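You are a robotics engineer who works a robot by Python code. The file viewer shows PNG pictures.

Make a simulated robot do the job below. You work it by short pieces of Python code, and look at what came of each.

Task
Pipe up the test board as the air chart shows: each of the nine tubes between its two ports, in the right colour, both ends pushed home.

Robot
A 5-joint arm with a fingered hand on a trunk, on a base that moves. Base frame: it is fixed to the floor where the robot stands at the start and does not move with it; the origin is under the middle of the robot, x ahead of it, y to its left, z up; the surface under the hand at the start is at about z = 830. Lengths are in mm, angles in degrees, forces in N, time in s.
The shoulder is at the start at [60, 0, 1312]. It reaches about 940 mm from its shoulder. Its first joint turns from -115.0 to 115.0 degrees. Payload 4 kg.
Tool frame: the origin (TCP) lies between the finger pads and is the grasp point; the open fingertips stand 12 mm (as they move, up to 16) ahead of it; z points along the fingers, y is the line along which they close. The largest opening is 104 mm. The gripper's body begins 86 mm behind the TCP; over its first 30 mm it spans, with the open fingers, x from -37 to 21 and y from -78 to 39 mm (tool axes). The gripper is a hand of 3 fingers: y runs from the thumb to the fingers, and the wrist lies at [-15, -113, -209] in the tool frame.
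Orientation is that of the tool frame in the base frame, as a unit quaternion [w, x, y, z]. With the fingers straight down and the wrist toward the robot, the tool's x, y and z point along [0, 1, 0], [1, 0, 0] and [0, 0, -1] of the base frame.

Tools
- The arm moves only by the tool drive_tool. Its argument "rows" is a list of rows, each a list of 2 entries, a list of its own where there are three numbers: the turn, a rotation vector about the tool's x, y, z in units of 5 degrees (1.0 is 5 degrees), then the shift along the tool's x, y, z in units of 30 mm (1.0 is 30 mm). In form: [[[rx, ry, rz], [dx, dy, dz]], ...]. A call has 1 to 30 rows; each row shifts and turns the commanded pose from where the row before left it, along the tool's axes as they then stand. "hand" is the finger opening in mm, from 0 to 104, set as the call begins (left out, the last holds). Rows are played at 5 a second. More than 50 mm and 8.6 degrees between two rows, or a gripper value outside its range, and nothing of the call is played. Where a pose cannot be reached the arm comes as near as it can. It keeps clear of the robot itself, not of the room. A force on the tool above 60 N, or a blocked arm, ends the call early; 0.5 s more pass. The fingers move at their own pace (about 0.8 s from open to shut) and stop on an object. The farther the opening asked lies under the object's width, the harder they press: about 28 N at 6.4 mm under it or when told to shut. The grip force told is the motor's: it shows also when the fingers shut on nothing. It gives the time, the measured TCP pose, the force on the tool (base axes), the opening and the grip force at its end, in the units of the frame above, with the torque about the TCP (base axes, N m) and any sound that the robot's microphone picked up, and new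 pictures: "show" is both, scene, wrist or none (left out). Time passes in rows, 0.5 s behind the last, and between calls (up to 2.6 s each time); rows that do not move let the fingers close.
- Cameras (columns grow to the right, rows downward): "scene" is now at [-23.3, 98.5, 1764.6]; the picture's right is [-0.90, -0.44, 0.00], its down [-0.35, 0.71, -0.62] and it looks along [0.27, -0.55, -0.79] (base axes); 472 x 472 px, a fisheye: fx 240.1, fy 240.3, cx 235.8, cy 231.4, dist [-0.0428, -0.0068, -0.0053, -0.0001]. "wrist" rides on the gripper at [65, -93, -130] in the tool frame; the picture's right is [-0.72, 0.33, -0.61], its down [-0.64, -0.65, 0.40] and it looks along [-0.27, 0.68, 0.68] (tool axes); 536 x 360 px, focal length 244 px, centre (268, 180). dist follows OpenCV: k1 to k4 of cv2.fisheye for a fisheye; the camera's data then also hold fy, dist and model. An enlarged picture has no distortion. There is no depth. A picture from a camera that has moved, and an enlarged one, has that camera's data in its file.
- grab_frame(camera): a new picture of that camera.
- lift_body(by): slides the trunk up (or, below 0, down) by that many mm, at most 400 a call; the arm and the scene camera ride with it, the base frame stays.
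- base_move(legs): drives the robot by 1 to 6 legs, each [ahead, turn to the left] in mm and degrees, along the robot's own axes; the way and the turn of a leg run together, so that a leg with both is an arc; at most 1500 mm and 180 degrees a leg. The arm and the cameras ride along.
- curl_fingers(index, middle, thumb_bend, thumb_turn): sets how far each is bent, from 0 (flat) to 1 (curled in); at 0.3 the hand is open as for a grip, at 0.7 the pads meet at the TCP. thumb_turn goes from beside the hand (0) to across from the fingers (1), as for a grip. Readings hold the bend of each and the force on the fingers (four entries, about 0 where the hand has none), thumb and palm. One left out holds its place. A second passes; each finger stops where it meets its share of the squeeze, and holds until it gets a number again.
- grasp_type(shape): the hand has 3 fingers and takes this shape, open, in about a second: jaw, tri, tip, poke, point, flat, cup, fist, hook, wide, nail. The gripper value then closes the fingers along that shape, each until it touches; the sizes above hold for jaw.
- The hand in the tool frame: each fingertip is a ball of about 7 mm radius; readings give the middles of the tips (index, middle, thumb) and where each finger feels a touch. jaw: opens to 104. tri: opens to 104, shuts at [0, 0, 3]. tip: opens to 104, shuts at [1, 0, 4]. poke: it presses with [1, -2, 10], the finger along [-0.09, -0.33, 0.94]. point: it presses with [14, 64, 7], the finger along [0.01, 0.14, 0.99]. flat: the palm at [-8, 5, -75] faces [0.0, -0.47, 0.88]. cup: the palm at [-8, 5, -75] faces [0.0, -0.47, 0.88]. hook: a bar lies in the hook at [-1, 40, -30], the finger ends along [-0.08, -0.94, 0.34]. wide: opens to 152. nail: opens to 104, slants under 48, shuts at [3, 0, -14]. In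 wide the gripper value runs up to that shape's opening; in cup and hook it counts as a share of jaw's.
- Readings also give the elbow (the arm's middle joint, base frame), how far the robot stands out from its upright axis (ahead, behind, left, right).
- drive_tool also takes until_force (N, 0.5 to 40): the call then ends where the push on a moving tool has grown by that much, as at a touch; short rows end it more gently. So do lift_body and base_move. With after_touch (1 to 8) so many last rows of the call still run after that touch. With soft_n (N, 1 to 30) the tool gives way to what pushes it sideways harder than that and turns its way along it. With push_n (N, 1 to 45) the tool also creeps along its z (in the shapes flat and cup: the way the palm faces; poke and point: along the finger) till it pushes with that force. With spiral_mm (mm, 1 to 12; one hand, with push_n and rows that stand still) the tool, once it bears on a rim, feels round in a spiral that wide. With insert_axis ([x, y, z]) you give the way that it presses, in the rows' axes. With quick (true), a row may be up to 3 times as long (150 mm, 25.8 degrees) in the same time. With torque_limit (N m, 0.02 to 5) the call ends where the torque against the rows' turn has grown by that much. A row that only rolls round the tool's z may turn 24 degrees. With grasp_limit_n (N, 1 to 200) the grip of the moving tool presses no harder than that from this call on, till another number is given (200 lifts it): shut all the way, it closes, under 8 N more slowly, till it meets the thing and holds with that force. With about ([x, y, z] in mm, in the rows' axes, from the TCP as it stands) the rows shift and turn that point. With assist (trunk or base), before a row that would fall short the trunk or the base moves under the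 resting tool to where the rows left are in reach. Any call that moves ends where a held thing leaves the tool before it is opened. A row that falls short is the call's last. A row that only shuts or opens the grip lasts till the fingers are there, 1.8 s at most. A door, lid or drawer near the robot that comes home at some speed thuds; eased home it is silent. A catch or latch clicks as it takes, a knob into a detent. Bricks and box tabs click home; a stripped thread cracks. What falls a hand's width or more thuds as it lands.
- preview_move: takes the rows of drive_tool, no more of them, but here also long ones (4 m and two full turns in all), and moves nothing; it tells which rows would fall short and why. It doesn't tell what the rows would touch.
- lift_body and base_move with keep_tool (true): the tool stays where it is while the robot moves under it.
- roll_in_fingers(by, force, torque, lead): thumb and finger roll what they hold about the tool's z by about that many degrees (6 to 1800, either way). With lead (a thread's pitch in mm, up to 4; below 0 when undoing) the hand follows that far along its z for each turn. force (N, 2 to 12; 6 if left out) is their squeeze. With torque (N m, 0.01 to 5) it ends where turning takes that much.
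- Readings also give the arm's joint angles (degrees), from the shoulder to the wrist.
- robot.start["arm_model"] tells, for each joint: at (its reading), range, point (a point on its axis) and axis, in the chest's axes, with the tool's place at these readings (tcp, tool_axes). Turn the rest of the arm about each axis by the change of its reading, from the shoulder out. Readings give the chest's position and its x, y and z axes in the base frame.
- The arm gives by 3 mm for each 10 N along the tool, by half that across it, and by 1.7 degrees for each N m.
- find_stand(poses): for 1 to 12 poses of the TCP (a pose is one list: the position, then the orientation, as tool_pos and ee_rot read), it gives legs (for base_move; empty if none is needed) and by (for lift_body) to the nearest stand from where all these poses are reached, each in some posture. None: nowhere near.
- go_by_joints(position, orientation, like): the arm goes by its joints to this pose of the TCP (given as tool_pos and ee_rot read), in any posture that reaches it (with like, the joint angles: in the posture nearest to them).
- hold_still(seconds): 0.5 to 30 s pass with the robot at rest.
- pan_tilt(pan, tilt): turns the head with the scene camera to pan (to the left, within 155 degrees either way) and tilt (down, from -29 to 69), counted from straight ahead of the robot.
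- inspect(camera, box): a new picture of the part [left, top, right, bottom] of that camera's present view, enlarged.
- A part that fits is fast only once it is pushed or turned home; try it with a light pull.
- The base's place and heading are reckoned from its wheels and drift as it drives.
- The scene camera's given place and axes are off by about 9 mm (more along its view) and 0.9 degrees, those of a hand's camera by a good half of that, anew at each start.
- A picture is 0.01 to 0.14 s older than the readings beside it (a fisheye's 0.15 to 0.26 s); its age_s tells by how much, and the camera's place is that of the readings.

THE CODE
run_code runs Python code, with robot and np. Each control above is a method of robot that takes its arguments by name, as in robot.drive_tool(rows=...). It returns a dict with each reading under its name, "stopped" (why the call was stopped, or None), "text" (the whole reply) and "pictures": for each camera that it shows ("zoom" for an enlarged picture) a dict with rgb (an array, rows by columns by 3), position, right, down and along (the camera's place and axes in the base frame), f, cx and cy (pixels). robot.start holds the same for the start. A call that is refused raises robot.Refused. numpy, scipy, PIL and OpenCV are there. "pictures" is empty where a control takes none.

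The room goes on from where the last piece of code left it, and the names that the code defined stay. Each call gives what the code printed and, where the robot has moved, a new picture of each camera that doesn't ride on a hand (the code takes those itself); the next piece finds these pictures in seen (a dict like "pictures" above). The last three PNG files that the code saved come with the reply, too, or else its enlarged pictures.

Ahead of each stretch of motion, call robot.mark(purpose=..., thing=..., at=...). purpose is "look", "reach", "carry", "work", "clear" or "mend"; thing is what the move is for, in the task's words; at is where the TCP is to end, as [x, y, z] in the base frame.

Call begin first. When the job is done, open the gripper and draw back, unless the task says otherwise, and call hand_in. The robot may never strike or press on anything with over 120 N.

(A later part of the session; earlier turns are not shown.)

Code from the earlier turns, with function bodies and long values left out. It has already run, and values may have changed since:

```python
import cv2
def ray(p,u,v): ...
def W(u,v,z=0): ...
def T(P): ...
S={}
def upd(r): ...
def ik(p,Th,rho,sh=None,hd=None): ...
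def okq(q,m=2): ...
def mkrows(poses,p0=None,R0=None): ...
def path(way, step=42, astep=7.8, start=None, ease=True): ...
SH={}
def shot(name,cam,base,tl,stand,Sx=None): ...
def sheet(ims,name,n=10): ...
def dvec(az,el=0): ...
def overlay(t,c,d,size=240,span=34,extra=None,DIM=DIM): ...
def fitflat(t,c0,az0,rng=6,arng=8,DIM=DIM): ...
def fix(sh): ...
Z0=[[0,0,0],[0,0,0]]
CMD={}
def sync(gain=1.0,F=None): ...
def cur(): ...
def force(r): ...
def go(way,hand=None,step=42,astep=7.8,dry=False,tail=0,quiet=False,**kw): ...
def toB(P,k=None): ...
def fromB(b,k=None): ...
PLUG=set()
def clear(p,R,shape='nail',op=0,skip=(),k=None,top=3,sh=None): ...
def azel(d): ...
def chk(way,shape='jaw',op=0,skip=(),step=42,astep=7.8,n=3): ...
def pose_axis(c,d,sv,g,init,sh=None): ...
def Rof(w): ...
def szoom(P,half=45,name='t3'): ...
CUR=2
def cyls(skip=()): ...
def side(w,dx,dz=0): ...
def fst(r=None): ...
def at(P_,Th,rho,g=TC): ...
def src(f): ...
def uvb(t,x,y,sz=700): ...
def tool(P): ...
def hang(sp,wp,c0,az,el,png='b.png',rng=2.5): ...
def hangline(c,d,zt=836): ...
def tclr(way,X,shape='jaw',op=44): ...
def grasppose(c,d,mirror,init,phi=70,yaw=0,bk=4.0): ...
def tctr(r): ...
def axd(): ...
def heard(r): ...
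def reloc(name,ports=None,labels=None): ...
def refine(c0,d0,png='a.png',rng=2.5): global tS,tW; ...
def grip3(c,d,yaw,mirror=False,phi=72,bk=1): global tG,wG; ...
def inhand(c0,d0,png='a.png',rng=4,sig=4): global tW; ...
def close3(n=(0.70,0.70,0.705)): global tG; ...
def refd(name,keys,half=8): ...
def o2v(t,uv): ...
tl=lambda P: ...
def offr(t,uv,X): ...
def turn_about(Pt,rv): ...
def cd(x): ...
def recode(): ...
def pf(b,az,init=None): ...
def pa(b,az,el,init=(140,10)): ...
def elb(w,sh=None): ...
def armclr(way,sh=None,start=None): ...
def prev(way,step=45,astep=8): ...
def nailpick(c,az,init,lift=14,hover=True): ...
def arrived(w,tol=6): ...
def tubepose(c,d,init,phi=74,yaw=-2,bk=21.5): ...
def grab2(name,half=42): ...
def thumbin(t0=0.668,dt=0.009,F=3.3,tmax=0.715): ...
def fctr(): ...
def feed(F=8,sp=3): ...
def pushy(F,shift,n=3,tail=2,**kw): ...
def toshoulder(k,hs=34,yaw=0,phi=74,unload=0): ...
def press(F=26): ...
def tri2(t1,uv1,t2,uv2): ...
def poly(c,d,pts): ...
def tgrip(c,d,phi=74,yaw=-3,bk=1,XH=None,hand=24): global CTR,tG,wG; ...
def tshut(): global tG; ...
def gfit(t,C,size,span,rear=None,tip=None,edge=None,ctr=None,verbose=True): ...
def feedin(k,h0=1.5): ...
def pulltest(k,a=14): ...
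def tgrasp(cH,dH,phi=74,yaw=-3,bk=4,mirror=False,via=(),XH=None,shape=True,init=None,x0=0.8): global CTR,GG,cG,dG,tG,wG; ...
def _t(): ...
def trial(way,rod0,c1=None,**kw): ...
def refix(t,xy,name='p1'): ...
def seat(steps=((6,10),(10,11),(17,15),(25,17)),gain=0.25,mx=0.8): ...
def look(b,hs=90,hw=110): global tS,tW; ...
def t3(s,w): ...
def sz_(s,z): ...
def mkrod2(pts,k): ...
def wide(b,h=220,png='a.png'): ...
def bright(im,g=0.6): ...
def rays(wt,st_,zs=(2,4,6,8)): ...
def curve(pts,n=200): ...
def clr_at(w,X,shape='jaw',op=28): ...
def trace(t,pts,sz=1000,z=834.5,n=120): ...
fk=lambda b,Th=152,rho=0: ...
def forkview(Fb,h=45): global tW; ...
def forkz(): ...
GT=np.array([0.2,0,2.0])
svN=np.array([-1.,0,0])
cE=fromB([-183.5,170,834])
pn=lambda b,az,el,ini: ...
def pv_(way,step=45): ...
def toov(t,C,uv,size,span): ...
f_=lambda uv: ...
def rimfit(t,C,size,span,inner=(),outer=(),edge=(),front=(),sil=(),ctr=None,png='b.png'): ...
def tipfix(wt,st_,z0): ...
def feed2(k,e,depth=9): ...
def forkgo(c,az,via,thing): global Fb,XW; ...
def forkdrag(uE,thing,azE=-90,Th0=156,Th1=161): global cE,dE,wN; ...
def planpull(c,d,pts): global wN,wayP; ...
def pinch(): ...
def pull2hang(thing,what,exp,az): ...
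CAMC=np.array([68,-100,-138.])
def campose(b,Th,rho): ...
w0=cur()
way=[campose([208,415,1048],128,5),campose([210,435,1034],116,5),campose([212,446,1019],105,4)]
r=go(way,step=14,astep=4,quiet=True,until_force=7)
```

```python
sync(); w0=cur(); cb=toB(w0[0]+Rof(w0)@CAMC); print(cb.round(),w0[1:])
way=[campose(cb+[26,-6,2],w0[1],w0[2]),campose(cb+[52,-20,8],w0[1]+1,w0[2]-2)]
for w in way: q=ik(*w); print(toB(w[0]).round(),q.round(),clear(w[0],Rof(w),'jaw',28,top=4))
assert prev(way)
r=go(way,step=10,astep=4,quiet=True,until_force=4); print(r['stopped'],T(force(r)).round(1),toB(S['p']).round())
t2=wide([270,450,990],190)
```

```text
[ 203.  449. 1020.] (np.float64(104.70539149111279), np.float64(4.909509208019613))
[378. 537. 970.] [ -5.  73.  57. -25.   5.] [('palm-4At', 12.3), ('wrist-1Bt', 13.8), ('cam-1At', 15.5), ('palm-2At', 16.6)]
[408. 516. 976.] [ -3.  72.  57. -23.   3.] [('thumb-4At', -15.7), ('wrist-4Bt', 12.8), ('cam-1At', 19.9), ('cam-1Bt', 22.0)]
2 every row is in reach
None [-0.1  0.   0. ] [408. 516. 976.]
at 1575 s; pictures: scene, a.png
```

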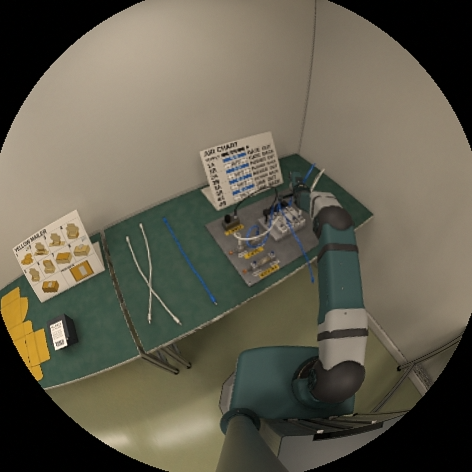

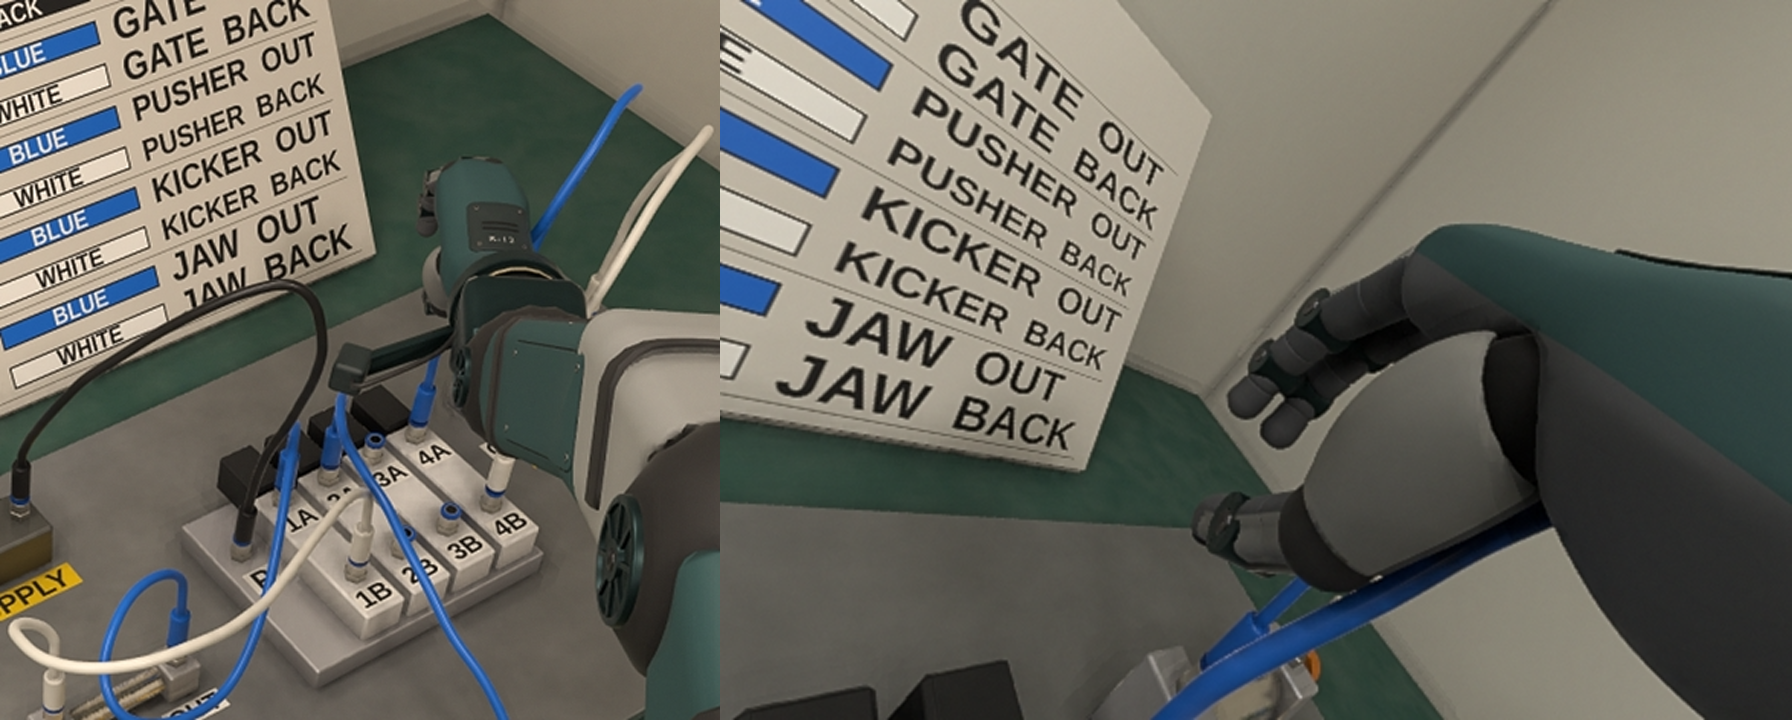

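```python
c1=fromB([-312,268,837.5]); t_=szoom(c1,45,'k12'); cB,azB,sc=fitflat(t_,c1,-76,rng=6,arng=10); print(toB(cB).round(1),azB,sc)
tL=szoom(fromB([-280,450,835]),290,'k11'); sheet([overlay(t_,cB,dvec(azB),700,45),cv2.resize(np.asarray(tL['rgb']),(700,700),interpolation=cv2.INTER_CUBIC)],'b.png',2)
way=[(fromB([385,470,1030]),115,2),(fromB([330,350,1060]),134,0),(fromB([260,250,1040]),145,0)]
for w in way: print(toB(w[0]+Rof(w)@CAMC).round())
chk(way,'jaw',28); assert prev(way)
robot.mark(purpose='clear',thing='tubes on the valve block',at=[float(x) for x in way[-1][0]])
r=go(way,step=32,quiet=True); print(r['stopped'],T(force(r)).round(1))
t2=wide([220,380,900],240)
```

```text
[-311.5  268.   837.5] -78.9832428514309 1.0492574087119884
[ 238.  393. 1107.]
[ 200.  303. 1181.]
[ 146.  225. 1181.]
10 rows; least [(-12.2, 'thumb-4At', 0), (-4.5, 'thumb-4At', 1), (24.2, 'thumb-4At', 2)] IK bad [] q end [  2.  25. 113.   7.   0.]
9 every row is in reach
None [-0.6  0.5  0.2]
at 1578 s; pictures: scene, b.png, a.png
```

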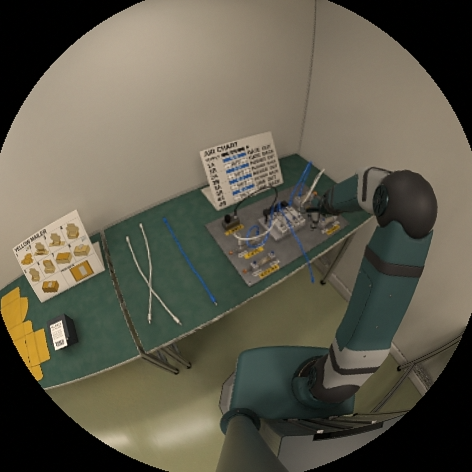

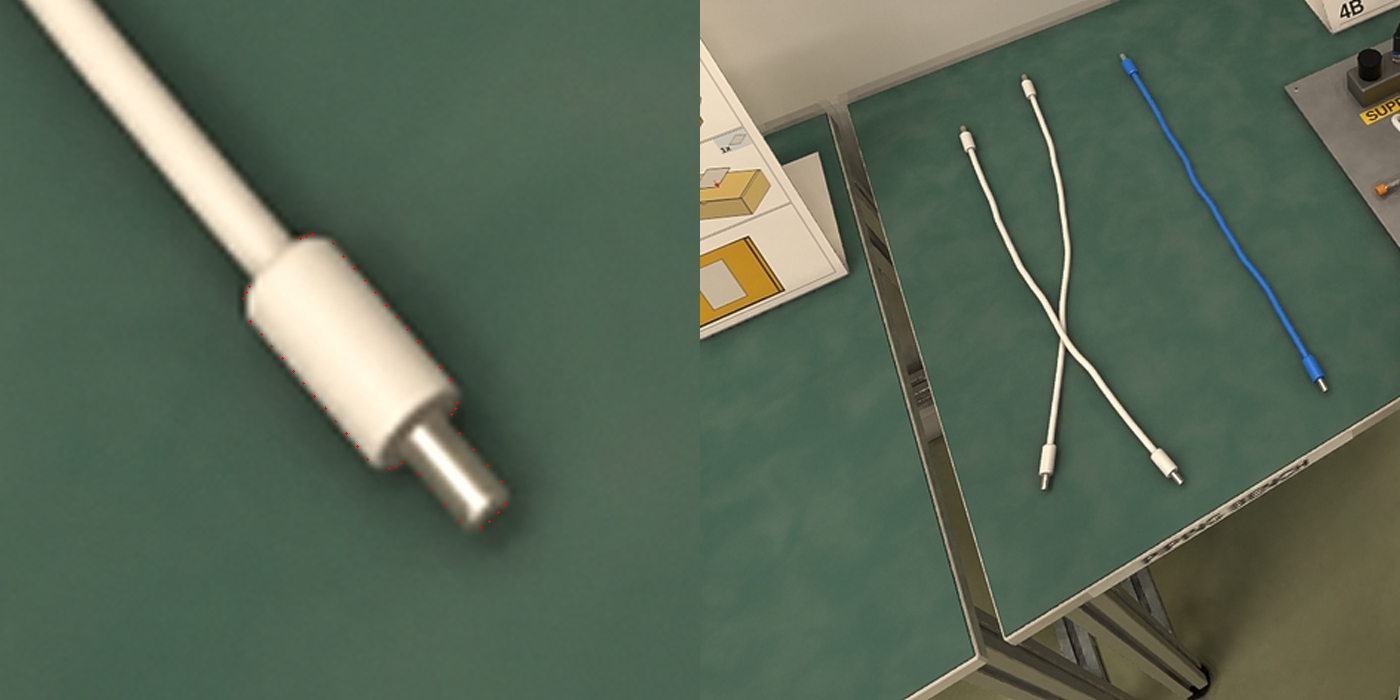

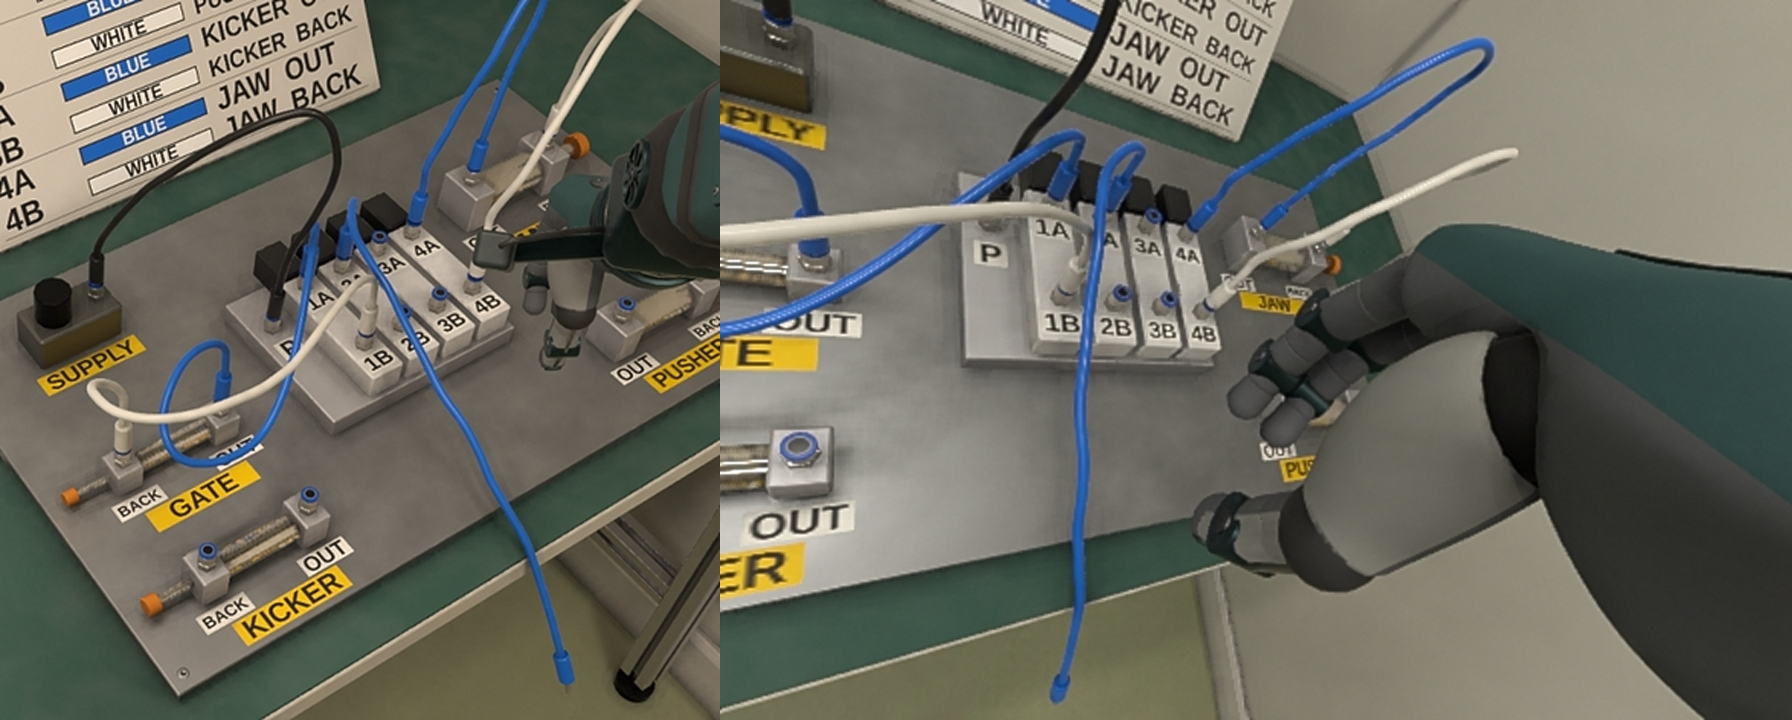

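```python
w=robot.grab_frame(camera='wrist')['pictures']['wrist']; shot('k14','wrist',w,[],CUR); tWf=fix(SH['k14'])['base']
def tricurve(t2,spts,wpts,tWf):
    Cs=curve(spts,300); Rs=np.array([ray(t2,*uvb(t2,x,y,720)) for x,y in Cs]); os_=t2['position']; out=[]
    for x,y in wpts:
        b=ray(tWf,(x-720)/2,y/2); ob=tWf['position']; n=np.cross(Rs,b); D=((ob-os_)@n.T)/np.linalg.norm(n,axis=1); ii=np.where(D[1:]*D[:-1]<0)[0]; o_=[]
        for i in ii:
            s=np.linalg.lstsq(np.c_[Rs[i],-b],ob-os_,rcond=None)[0]; P=toB(os_+Rs[i]*s[0])
            if 830<P[2]<1150: o_.append(P.round().tolist())
        print((x,y),o_)
print('black'); tricurve(t2,[(277,297),(290,250),(325,200),(338,160),(325,120),(300,112),(240,125),(160,170),(110,220),(97,255)],[(1025,130),(1060,90),(1095,45),(1115,0)],tWf)
print('white'); tricurve(t2,[(368,305),(372,280),(355,290),(300,355),(240,400),(170,418),(110,408),(92,388),(112,385),(124,420)],[(1080,235),(1050,215),(950,212),(850,218),(725,232)],tWf)
print('blue2A'); tricurve(t2,[(347,230),(353,205),(370,255),(405,330),(445,405),(490,475),(530,550),(562,650)],[(1110,170),(1098,260),(1085,370),(1080,480),(1077,600)],tWf)
t_=forkgo(cB,azB,[(fromB([90,210,1020]),150,0),(fromB([-150,230,960]),156,0)],'white tube for 2B - PUSHER BACK')
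```

```text
black
(1025, 130) [[222.0, 450.0, 961.0]]
(1060, 90) [[225.0, 434.0, 1005.0]]
(1095, 45) [[228.0, 426.0, 1038.0], [308.0, 641.0, 895.0]]
(1115, 0) [[227.0, 425.0, 1059.0], [275.0, 552.0, 988.0]]
white
(1080, 235) [[238.0, 378.0, 975.0], [254.0, 407.0, 940.0]]
(1050, 215) [[212.0, 356.0, 1014.0], [216.0, 366.0, 1002.0]]
(950, 212) [[175.0, 323.0, 1048.0], [181.0, 357.0, 1003.0]]
(850, 218) [[155.0, 343.0, 1010.0]]
(725, 232) [[130.0, 332.0, 1011.0], [107.0, 419.0, 872.0]]
blue2A
(1110, 170) [[254.0, 414.0, 988.0]]
(1098, 260) [[260.0, 388.0, 947.0]]
(1085, 370) [[253.0, 330.0, 926.0]]
(1080, 480) [[254.0, 276.0, 897.0]]
(1077, 600) [[261.0, 214.0, 854.0]]
16 rows; least [(14.4, 'index-table', 15), (33.6, 'index-table', 14), (64.0, 'index-table', 13)] IK bad [] q end [-64.  41. 122.  -7.   0.]
15 every row is in reach
None True
fork [-319.4  296.3  853.8]
at 1584 s; pictures: scene, a.png
```

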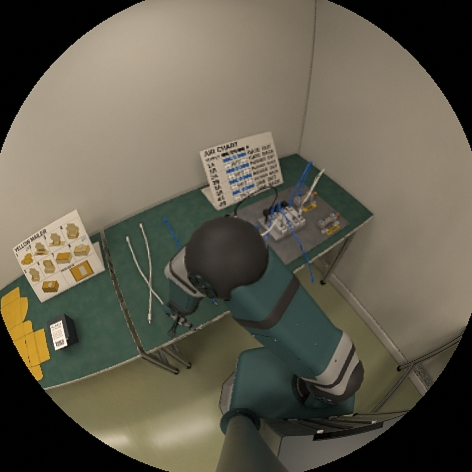

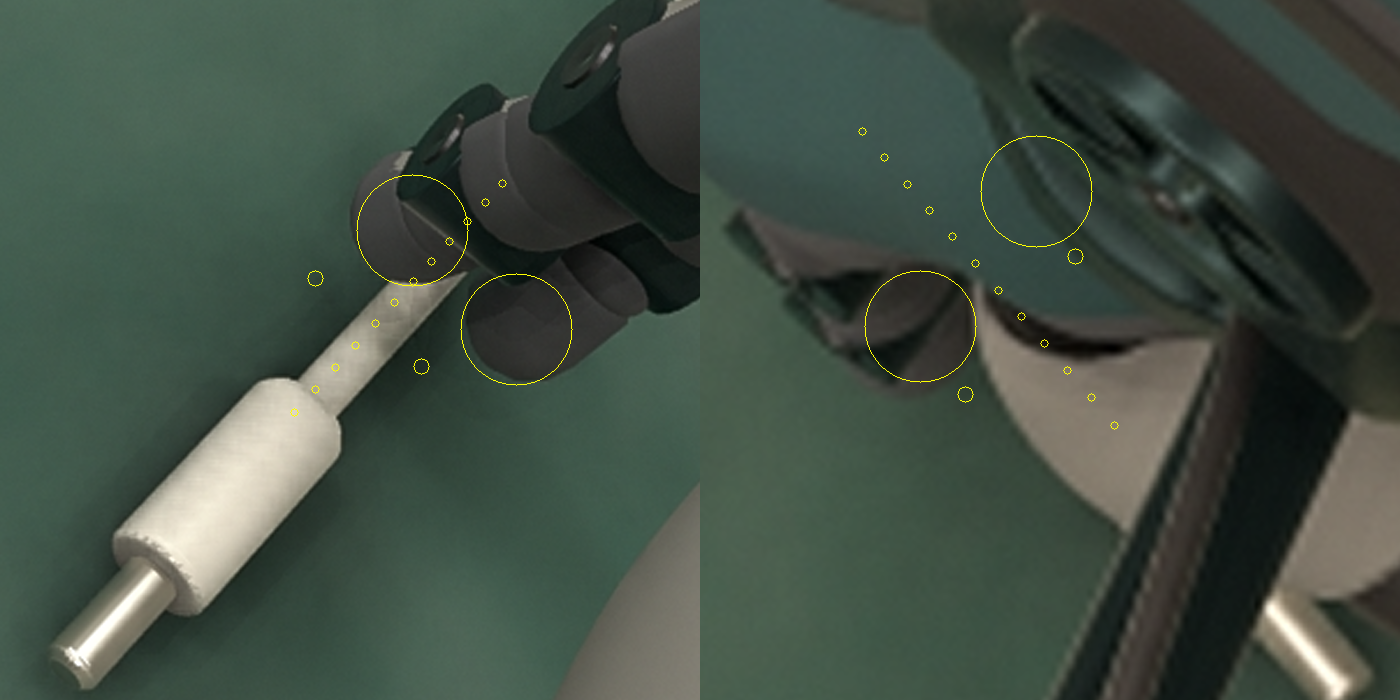

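```python
forkdrag(-262,'white tube',-68)
```

```text
[171.  84.] [-60.  44. 133.  -6.  84.]
23 rows; least [(5.6, 'index-table', 1), (5.8, 'index-table', 2), (6.2, 'index-table', 3)] IK bad [] q end [-56.  37. 136.  -2.  84.]
16 every row is in reach
[-262.7  185.5  834.8] [-0.6  0.3  0.6] None
t 1589.3 bend [0.3, 0.3, 0.34, 0.97] tips [[9.1, 59.7, 3.3], [-8.8, 58.8, 4.0], [-0.4, -60.5, 2.2]] ff [0.7, 0.2, 0.0, 0.0] gap 96.2 grip 0.0 ([[4.7, 65.0, 6.7], None, None], None)
None True
at 1593 s; pictures: scene, a.png
```

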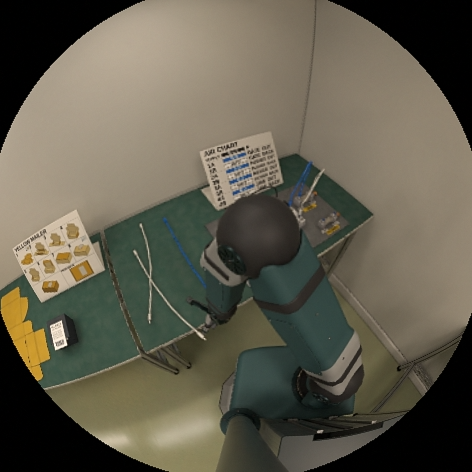

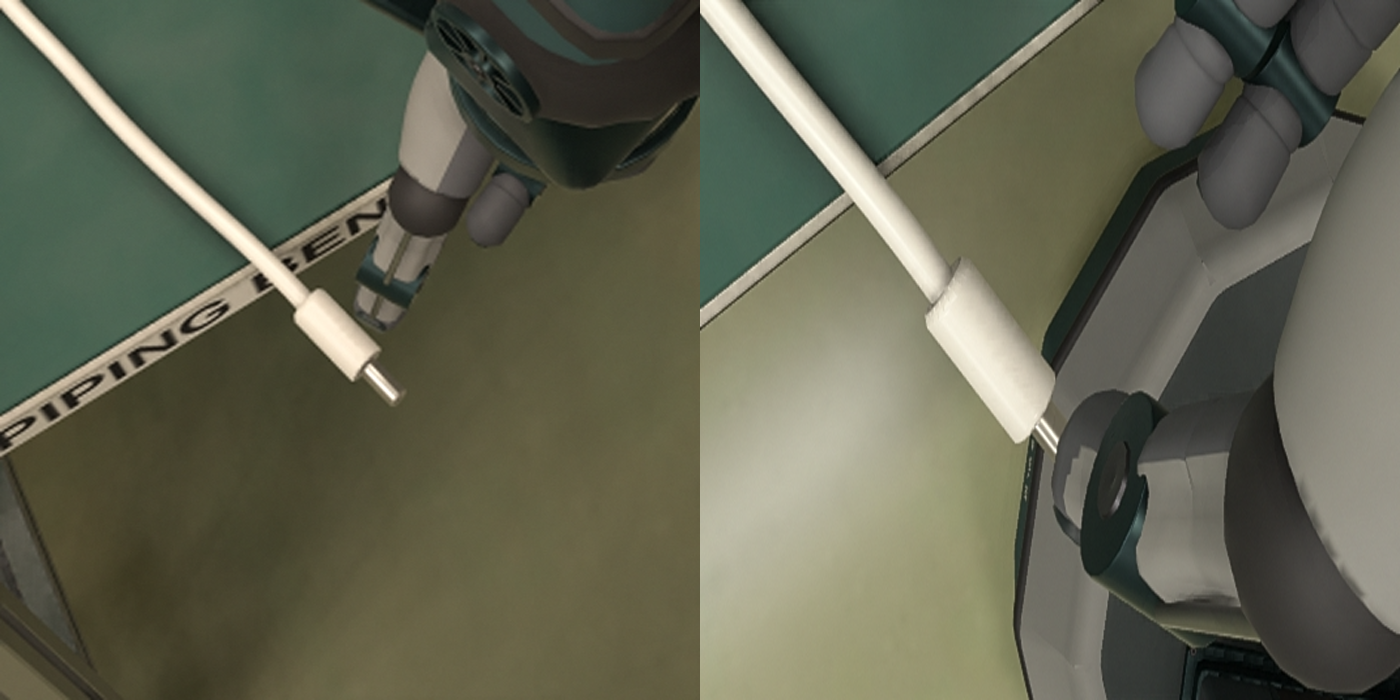

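```python
cH,dH=hang([(398,399),(366,364),(308,304)],[None,(1036,408),(944,290)],toB(cE),-72,-6,rng=1.5)
planpull(cH,dH,[([-244,145,816],-66,-20),([-228,124,780],-60,-38),([-214,116,735],-56,-50),([-206,116,700],-54,-57)])
```

```text
B [-262.3  176.1  830.8] az,el [-76.  -8.] tip [-254.5  151.5  827.2] cost 2.9
B [-262.   175.5  834.2] az,el [-76.  -11.2] scores [np.float64(0.85), np.float64(0.61)]
[[169.0, 93.0], [160.0, 82.0], [141.0, 77.0], [128.0, 76.0], [120.0, 76.0]] [7.8, 27.7, 53.8, 68.9, 84.3]
(13, "would fall short: row 5, 6, 7, 8, 9, 10, 11, 12, 13 (row 5: the arm would meet the robot's body; short by 3.0 mm and 1.0 degrees; ")
at 1593 s; pictures: scene, b.png
```

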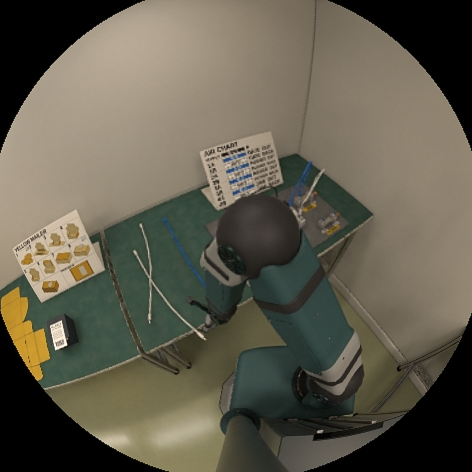

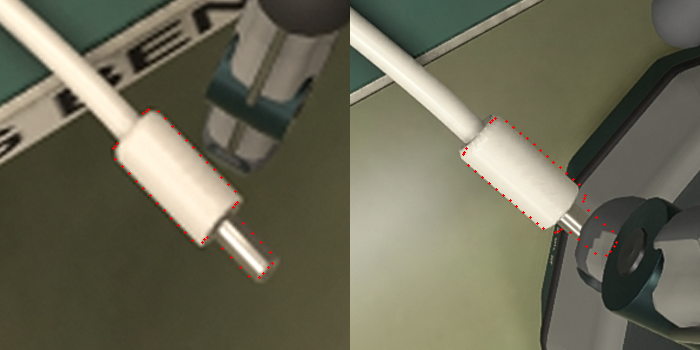

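```python
cH=fromB([-262.2,175.8,832.4]); dH=dvec(-76,-9)
for pts in ([([-240,150,816],-60,-19),([-212,134,780],-48,-35),([-188,128,735],-42,-46),([-176,127,700],-40,-52)],
            [([-238,152,816],-58,-18),([-205,140,782],-44,-32),([-175,136,740],-36,-42),([-160,135,705],-34,-48)]):
    if planpull(cH,dH,pts): break
```

```text
[[171.0, 93.0], [160.0, 75.0], [141.0, 65.0], [126.0, 63.0], [119.0, 64.0]] [6.8, 19.2, 40.0, 56.3, 72.1]
(13, "would fall short: row 6, 7, 8, 9, 10, 11, 12, 13 (row 6: the arm would meet the robot's body; short by 13.0 mm and 6.0 degrees; an")
[[171.0, 93.0], [161.0, 73.0], [142.0, 59.0], [126.0, 55.0], [117.0, 57.0]] [6.8, 15.9, 31.8, 47.4, 61.8]
(14, "would fall short: row 7, 8, 9, 10, 11, 12, 13, 14 (row 7: the arm would meet the robot's body; short by 16.0 mm and 7.0 degrees; a")
at 1593 s; pictures: scene
```

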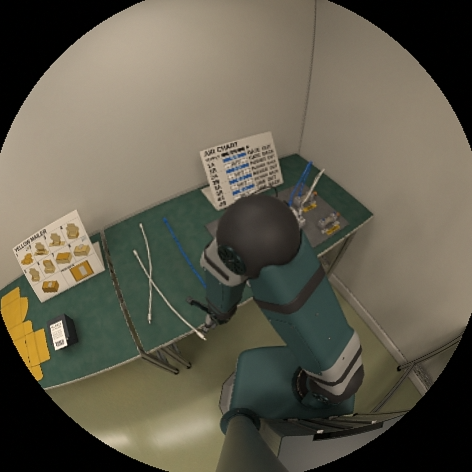

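```python
def reach1(w,via=()):
    t_=pv_(list(via)+[w],200); return 'every' in t_[1]
def pvend(w):
    p0,th0,rh0=cur(); Z,poses=path([w],400,40,start=np.r_[p0,th0,rh0]); rows=mkrows(poses,CMD['p'],CMD['R']); t=robot.preview_move(rows=rows)['text'].split('\n')[0]; return 'every' in t
for b,az in (((-262,128,780),-80),((-240,134,780),-65),((-240,150,780),-65),((-262,125,735),-85),((-235,128,735),-65),((-235,145,735),-65),((-262,125,690),-85),((-230,130,690),-65),((-230,148,690),-65)):
    out=[]
    for el in (-20,-28,-36,-44,-52):
        w=pn(b,az,el,(150,80)); out.append((int(w[1]),int(w[2]),pvend(w)))
    print(b,az,out)
```

```text
(-262, 128, 780) -80 [(159, 99, False), (151, 98, False), (143, 98, False), (135, 97, False), (127, 96, False)]
(-240, 134, 780) -65 [(159, 80, False), (151, 81, False), (143, 82, False), (135, 83, False), (127, 84, False)]
(-240, 150, 780) -65 [(159, 80, False), (151, 80, False), (143, 81, False), (135, 82, False), (127, 83, False)]
(-262, 125, 735) -85 [(159, 104, False), (151, 103, False), (142, 102, False), (134, 101, False), (126, 99, False)]
(-235, 128, 735) -65 [(159, 80, False), (151, 81, False), (143, 81, False), (135, 82, False), (127, 83, False)]
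(-235, 145, 735) -65 [(159, 79, True), (151, 80, False), (143, 81, False), (135, 82, False), (127, 83, False)]
(-262, 125, 690) -85 [(159, 104, False), (151, 103, False), (142, 102, False), (134, 101, False), (126, 99, False)]
(-230, 130, 690) -65 [(159, 79, True), (151, 80, False), (143, 81, False), (135, 82, False), (127, 83, False)]
(-230, 148, 690) -65 [(159, 78, True), (151, 79, True), (143, 80, False), (135, 81, False), (127, 82, False)]
at 1593 s; pictures: scene
```

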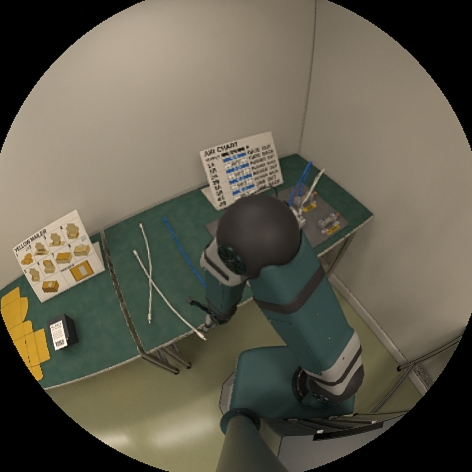

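```python
for pts in ([([-235,155,824],-56,-12),([-190,142,808],-42,-20),([-145,132,775],-38,-30),([-118,126,730],-40,-42)],
            [([-235,155,824],-56,-12),([-185,145,810],-40,-17),([-135,135,778],-34,-27),([-105,128,735],-36,-38)]):
    if planpull(cH,dH,pts): break
```

```text
[[171.0, 93.0], [167.0, 70.0], [154.0, 52.0], [136.0, 46.0], [121.0, 52.0]] [6.8, 12.8, 22.1, 44.5, 63.8]
(14, "would fall short: row 9, 10, 11, 12, 13, 14 (row 9: the arm would meet the robot's body; short by 20.0 mm and 6.0 degrees; another")
[[171.0, 93.0], [167.0, 70.0], [157.0, 48.0], [135.0, 40.0], [120.0, 45.0]] [6.8, 12.8, 17.2, 40.7, 60.1]
(15, "would fall short: row 10, 11, 12, 13, 14, 15 (row 10: the arm would meet the robot's body; short by 7.0 mm and 3.0 degrees; anothe")
at 1593 s; pictures: scene
```

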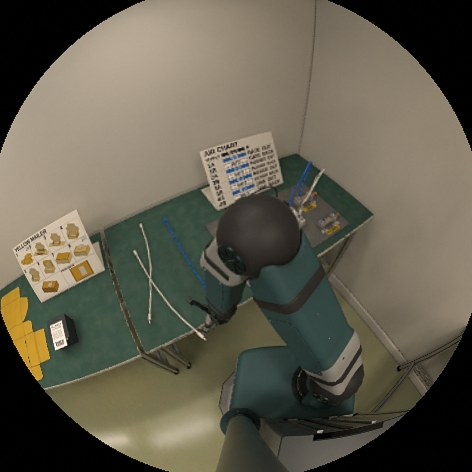

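```python
for pts in ([([-238,155,824],-62,-12),([-200,145,805],-58,-19),([-163,139,765],-56,-29),([-135,135,722],-54,-38),([-122,133,695],-54,-43)],
            [([-238,155,824],-62,-12),([-200,146,805],-58,-17),([-163,141,765],-56,-25),([-132,138,722],-54,-34),([-118,136,695],-54,-39)],
            [([-238,155,824],-62,-11),([-200,148,807],-58,-14),([-160,143,770],-56,-21),([-125,140,726],-54,-30),([-110,138,700],-54,-36)]):
    if planpull(cH,dH,pts): break
```

```text
[[171.0, 93.0], [168.0, 76.0], [159.0, 67.0], [147.0, 62.0], [135.0, 60.0], [129.0, 61.0]] [6.8, 15.3, 23.4, 36.8, 51.7, 68.9]
(15, 'every row is in reach')
at 1593 s; pictures: scene
```

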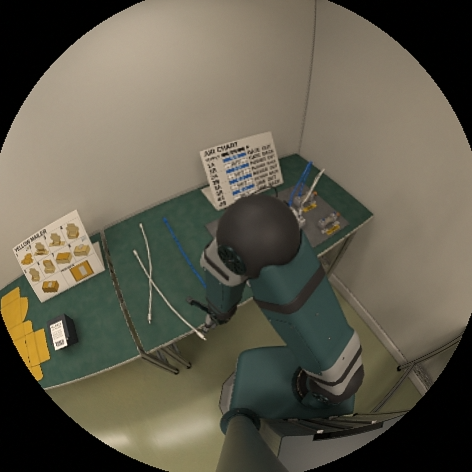

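```python
wN=pose_axis(cH+dH*1.5,dH,svN,GT,cur()[1:]); print(clear(wN[0],Rof(wN),'jaw',24,top=2))
def pinch(op=28,F=11):
    r=go([wN],step=16,hand=op,quiet=True); print((tool(cH)-GT).round(1),T(force(r)).round(1))
    r=upd(robot.drive_tool(rows=[Z0]*4,hand=0,grasp_limit_n=F)); fst(r)
    assert min(np.array(S['finger forces'])[[0,1,4]])>1.2 and S['finger_gap']>4
pinch(24)
pull2hang('white tube','white tube for 2B - PUSHER BACK, first end',[-165,115,700],-62)
```

```text
[('index-table', 5.3), ('palm-board', 181.5)]
[ 0.6 -0.1  0.3] [-0.1  0.3  0.1]
t 1595.7 bend [0.67, 0.68, 0.67, 1.0] tips [[9.9, 9.2, 3.9], [-8.2, 8.7, 3.7], [0.4, -12.0, 2.4]] ff [5.8, 5.1, 10.8, 0.1] gap 4.9 grip 10.7 ([[9.8, 5.4, 4.9], [-7.6, 5.6, 4.4], [-0.3, -6.7, 3.9]], None)
None False [-0.2 -0.2 -0.1]
t 1597.7 bend [0.68, 0.69, 0.67, 1.0] tips [[9.9, 9.2, 3.9], [-8.2, 8.7, 3.7], [0.4, -12.0, 2.4]] ff [4.5, 4.8, 10.0, 0.0] gap 4.9 grip 10.9 ([[9.4, 4.8, 6.0], [-9.2, 4.9, 5.2], [-0.9, -7.2, 3.7]], None)
Traceback (most recent call last):
  File "code638", line 7, in <module>
    pull2hang('white tube','white tube for 2B - PUSHER BACK, first end',[-165,115,700],-62)
    ~~~~~~~~~^^^^^^^^^^^^^^^^^^^^^^^^^^^^^^^^^^^^^^^^^^^^^^^^^^^^^^^^^^^^^^^^^^^^^^^^^^^^^^
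  File "code600", line 9, in pull2hang
    assert arrived(wayP[-1]) and S['finger_gap']>4
           ^^^^^^^^^^^^^^^^^^^^^^^^^^^^^^^^^^^^^^^
AssertionError
at 1598 s; pictures: scene
```

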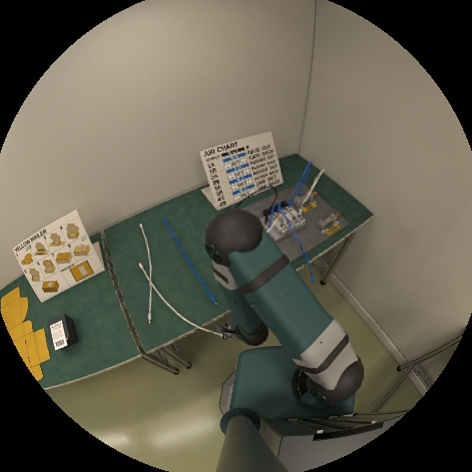

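```python
sync(); print(toB(S['p']).round(),cur()[1:],S['joint angles']); t2=wide([-190,170,790],170)
for b,az,el in (([-135,135,722],-54,-34),([-122,136,700],-54,-38),([-110,136,700],-54,-40)):
    w=pn(b,az,el,cur()[1:]); print(np.round(w[1:]),pv_([w],15))
```

```text
[-185.  141.  793.] (np.float64(154.51679548302914), np.float64(65.21328448025983)) [-49.3  57.    0.  142.9   0.  -45.4  65.1]
[139.  58.] (7, 'every row is in reach')
[134.  58.] (9, 'every row is in reach')
[130.  58.] (9, 'every row is in reach')
at 1598 s; pictures: scene, a.png
```

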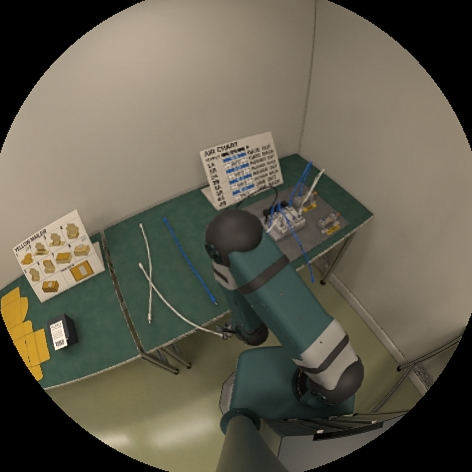

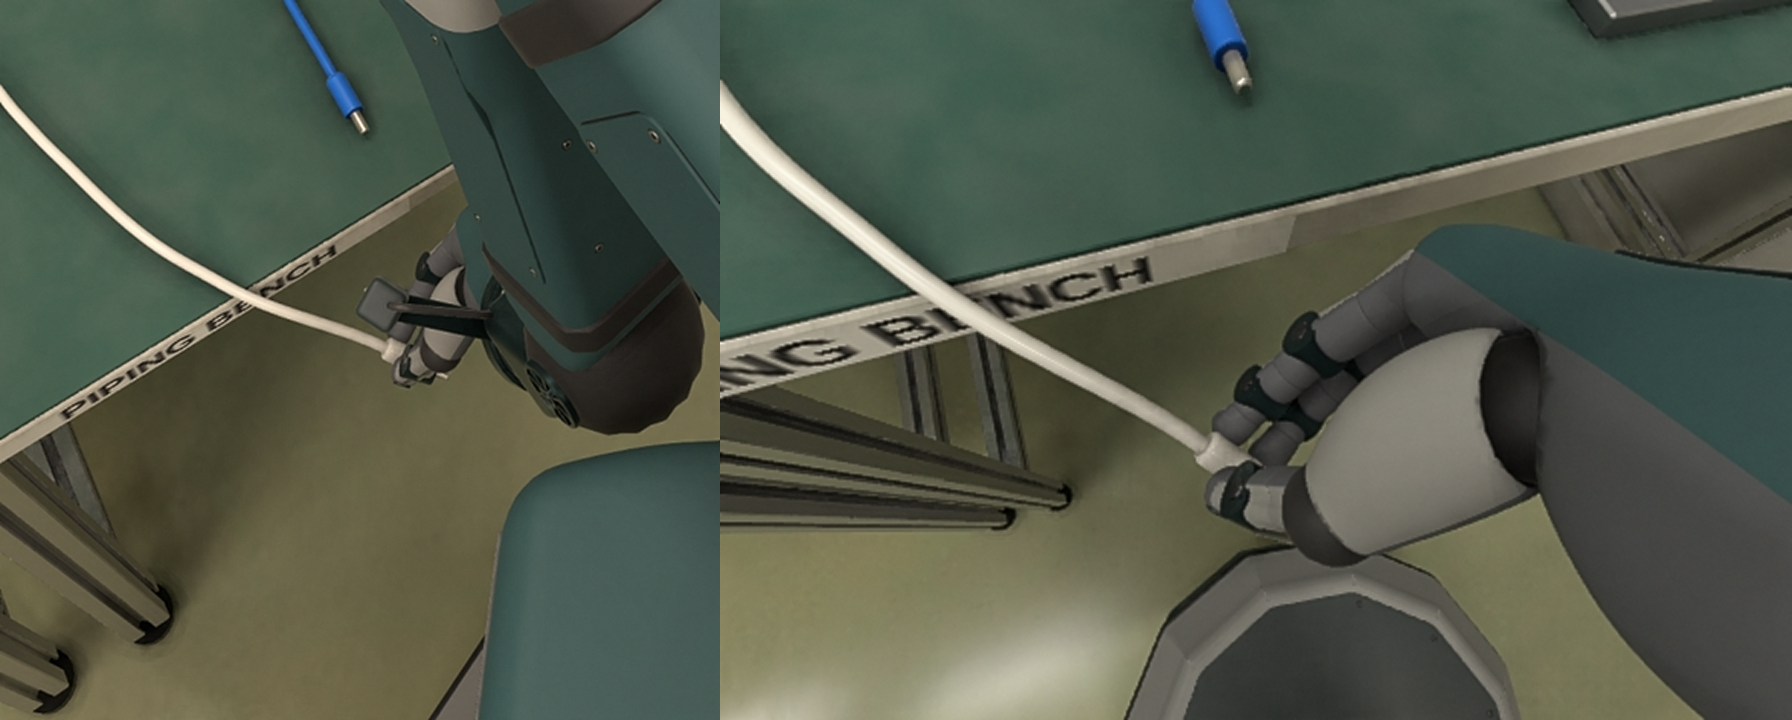

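```python
wayP=[pn([-160,141,762],-55,-25,cur()[1:]),pn([-128,136,712],-54,-36,(139,58))]; assert prev(wayP,15)
pull2hang('white tube','white tube for 2B - PUSHER BACK, first end',[-190,118,695],-55)
```

```text
8 every row is in reach
None True [-1.  -0.   0.1]
t 1599.5 bend [0.68, 0.69, 0.67, 1.0] tips [[9.2, 7.8, 3.6], [-8.2, 8.7, 3.7], [0.4, -12.0, 2.4]] ff [4.4, 4.7, 9.8, 0.1] gap 4.9 grip 11.1 ([[9.2, 3.5, 6.3], [-9.2, 4.0, 5.3], [0.2, -7.5, 4.0]], None)
8 rows; least [(35.4, 'index-table', 5), (36.4, 'index-table', 4), (37.6, 'index-table', 6)] IK bad [] q end [-41.  74. 133. -54.  18.]
8 every row is in reach
None True
at 1604 s; pictures: scene, a.png
```

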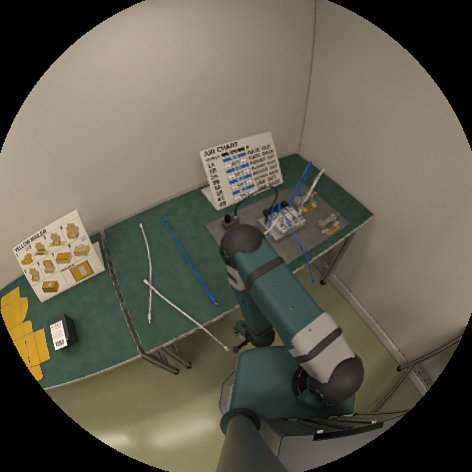

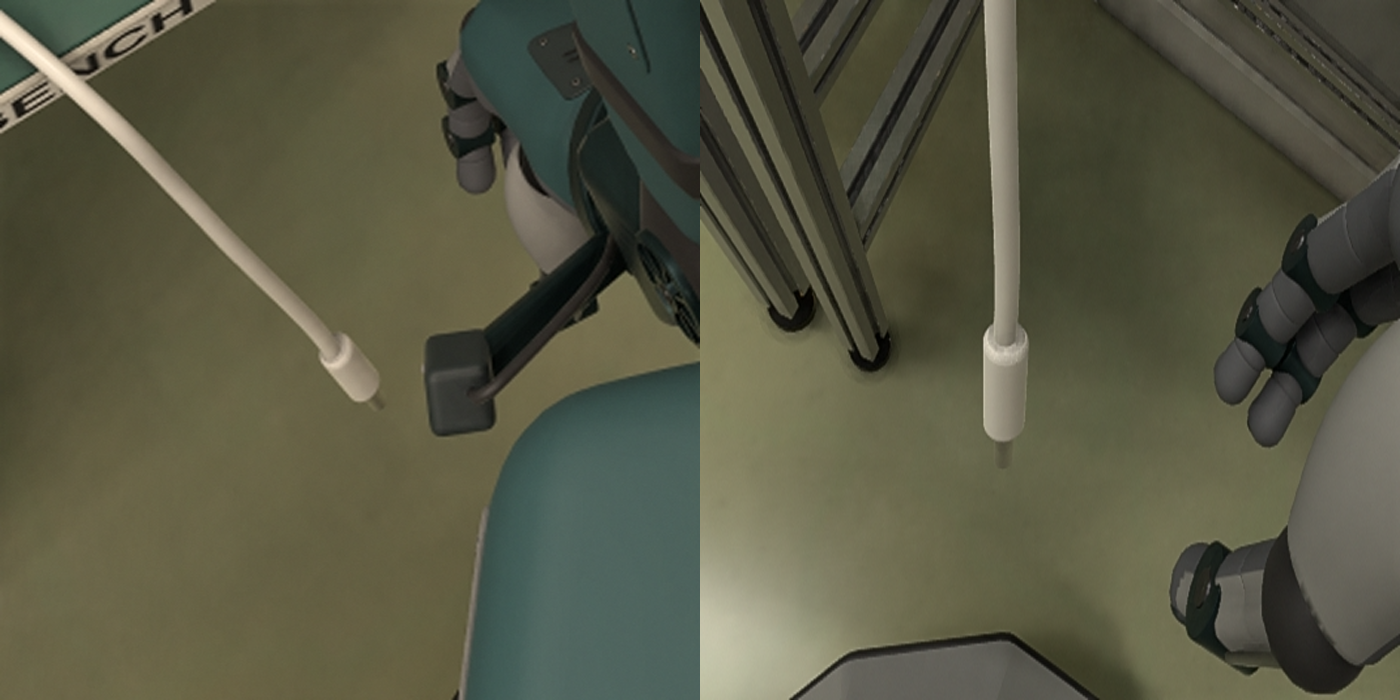

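```python
def _t(): pass
print(_t.__code__.co_filename)
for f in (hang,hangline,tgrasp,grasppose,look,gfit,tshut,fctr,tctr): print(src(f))
```

```text
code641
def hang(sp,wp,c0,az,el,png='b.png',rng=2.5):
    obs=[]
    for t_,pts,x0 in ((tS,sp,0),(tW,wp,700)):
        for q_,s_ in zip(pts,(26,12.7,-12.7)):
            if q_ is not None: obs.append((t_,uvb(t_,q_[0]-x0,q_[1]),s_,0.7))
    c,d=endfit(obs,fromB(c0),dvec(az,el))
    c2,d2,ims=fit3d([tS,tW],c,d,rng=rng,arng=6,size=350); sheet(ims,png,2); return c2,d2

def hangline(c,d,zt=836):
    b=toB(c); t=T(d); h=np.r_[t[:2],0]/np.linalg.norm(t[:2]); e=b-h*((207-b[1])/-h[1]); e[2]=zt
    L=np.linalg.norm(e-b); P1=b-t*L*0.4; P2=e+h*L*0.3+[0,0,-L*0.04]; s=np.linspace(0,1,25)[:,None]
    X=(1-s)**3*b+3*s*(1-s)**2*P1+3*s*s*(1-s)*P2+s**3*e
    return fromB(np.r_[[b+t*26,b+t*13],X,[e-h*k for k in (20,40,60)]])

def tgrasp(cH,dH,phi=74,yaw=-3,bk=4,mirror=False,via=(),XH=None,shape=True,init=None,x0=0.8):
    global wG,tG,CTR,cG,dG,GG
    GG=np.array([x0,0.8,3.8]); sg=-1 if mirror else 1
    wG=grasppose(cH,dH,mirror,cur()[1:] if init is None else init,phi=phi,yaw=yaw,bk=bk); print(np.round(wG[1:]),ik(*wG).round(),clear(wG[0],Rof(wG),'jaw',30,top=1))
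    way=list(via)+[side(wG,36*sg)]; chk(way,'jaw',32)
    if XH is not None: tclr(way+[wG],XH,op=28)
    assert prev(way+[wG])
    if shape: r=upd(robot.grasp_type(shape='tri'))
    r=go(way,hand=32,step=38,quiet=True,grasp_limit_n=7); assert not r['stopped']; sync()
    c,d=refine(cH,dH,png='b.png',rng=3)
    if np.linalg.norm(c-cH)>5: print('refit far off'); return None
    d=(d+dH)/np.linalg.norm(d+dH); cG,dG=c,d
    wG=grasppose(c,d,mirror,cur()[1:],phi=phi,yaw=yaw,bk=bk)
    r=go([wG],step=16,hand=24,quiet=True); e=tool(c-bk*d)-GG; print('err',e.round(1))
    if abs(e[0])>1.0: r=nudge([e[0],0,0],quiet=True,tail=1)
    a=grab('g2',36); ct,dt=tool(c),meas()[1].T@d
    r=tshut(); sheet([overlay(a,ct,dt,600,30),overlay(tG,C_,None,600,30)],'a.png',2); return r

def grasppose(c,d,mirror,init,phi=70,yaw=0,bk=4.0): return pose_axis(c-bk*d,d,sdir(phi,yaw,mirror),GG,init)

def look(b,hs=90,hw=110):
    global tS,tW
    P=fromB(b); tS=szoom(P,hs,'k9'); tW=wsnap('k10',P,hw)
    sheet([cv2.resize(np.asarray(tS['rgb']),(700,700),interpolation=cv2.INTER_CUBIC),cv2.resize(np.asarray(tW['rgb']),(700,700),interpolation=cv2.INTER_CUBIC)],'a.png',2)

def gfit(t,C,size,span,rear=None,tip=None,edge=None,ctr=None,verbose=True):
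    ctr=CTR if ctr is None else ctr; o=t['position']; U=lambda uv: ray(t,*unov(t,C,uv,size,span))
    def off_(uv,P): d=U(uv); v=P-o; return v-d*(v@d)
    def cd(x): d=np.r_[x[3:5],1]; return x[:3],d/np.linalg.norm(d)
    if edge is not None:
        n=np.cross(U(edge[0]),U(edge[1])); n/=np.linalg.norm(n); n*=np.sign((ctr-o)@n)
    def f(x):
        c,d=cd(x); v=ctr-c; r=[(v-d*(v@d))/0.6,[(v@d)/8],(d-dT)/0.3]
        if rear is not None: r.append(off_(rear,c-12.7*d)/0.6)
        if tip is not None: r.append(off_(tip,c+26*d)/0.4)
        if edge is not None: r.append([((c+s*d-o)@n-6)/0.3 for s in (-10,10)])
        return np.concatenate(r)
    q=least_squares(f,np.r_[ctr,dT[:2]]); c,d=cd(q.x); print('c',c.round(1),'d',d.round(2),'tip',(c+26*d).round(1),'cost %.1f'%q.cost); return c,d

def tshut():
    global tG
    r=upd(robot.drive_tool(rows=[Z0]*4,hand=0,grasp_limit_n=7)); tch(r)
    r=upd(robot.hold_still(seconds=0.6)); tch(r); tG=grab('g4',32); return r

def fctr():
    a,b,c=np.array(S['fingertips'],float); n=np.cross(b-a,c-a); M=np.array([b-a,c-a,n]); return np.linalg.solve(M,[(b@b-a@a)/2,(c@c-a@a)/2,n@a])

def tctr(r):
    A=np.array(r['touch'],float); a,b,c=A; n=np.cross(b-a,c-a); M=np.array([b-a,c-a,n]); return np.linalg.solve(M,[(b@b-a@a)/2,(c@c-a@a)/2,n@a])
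at 1604 s; pictures: none, as the robot has not moved
```

```python
cH,dH=hang([(379,404),(367,388),(335,349)],[(1003,462),(1004,428),(1006,343)],[-190,105,700],-60,-60)
XH=hangline(cH,dH)
print(toB(cH).round(1),azel(dH))
w=grasppose(cH,dH,False,cur()[1:],phi=70,yaw=-3,bk=0.5); print(np.round(w[1:]),ik(*w).round(),clear(w[0],Rof(w),'jaw',30,top=1))
tclr([side(w,36),w],XH,op=28)
print(pv_([side(w,36),w]))
```

```text
B [-197.9  113.7  684.8] az,el [-69. -64.] tip [-193.2  103.2  661.5] cost 5.3
B [-197.9  112.5  689.1] az,el [-67.1 -67.9] scores [np.float64(0.47), np.float64(0.62)]
[-197.9  112.5  689.1] (np.float64(-67.12448508983601), np.float64(-67.92009614895198))
[158.  23.] [-55.  73. 130. -45.  23.] [('palm-table', 34.9)]
tube clearance [(9.4, 'palm', 5), (15.6, 'palm', 4), (21.4, 'index', 3)] of 6
(2, 'every row is in reach')
at 1604 s; pictures: scene, b.png
```

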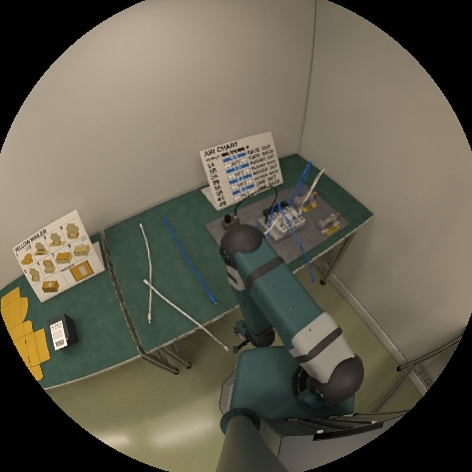

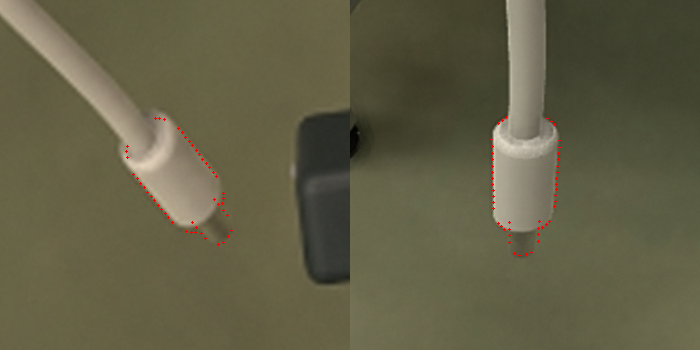

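```python
robot.mark(purpose='reach',thing='white tube for 2B - PUSHER BACK, first end',at=[float(x) for x in cH.round()])
r=tgrasp(cH,dH,phi=70,yaw=-3,bk=0.5,XH=XH,shape=False)
```

```text
[158.  23.] [-55.  73. 130. -45.  23.] [('palm-table', 34.9)]
1 rows; least [(41.6, 'palm-table', 0)] IK bad [] q end [-48.  75. 131. -48.  23.]
tube clearance [(9.4, 'palm', 5), (15.6, 'palm', 4), (21.4, 'index', 3)] of 6
2 every row is in reach
wrist [-2.1  1.1 -0.2] [-68. -66.] 0.64 scene [-0.9  3.4  0.6] [-57. -76.] 0.55
err [ 1.8  0.1 -0.6]
t 1608.5 bend [0.68, 0.71, 0.67, 1.0] tips [[9.3, 8.8, 4.7], [-9.7, 4.8, 3.6], [1.8, -11.0, 3.4]] ff [4.0, 3.6, 5.6, 0.1] gap 4.3 grip 7.0 ([[5.8, 5.8, 3.2], [-3.8, 1.8, 8.2], [0.9, -6.6, 3.7]], None)
   axis pts [[1.8, 2.3, 1.5], [0.3, -0.3, 11.4], [-0.2, -1.1, 4.1]]
t 1609.1 bend [0.68, 0.71, 0.67, 1.0] tips [[9.3, 8.8, 4.7], [-9.7, 4.8, 3.6], [0.4, -10.1, 3.5]] ff [4.1, 3.3, 5.6, 0.0] gap 3.9 grip 7.1 ([[5.9, 5.8, 2.7], [-3.4, 2.1, 7.2], [0.8, -5.3, 4.2]], None)
   axis pts [[2.1, 2.4, 0.4], [1.2, 0.1, 9.8], [1.3, 0.2, 5.0]]
at 1609 s; pictures: scene, b.png, a.png
```

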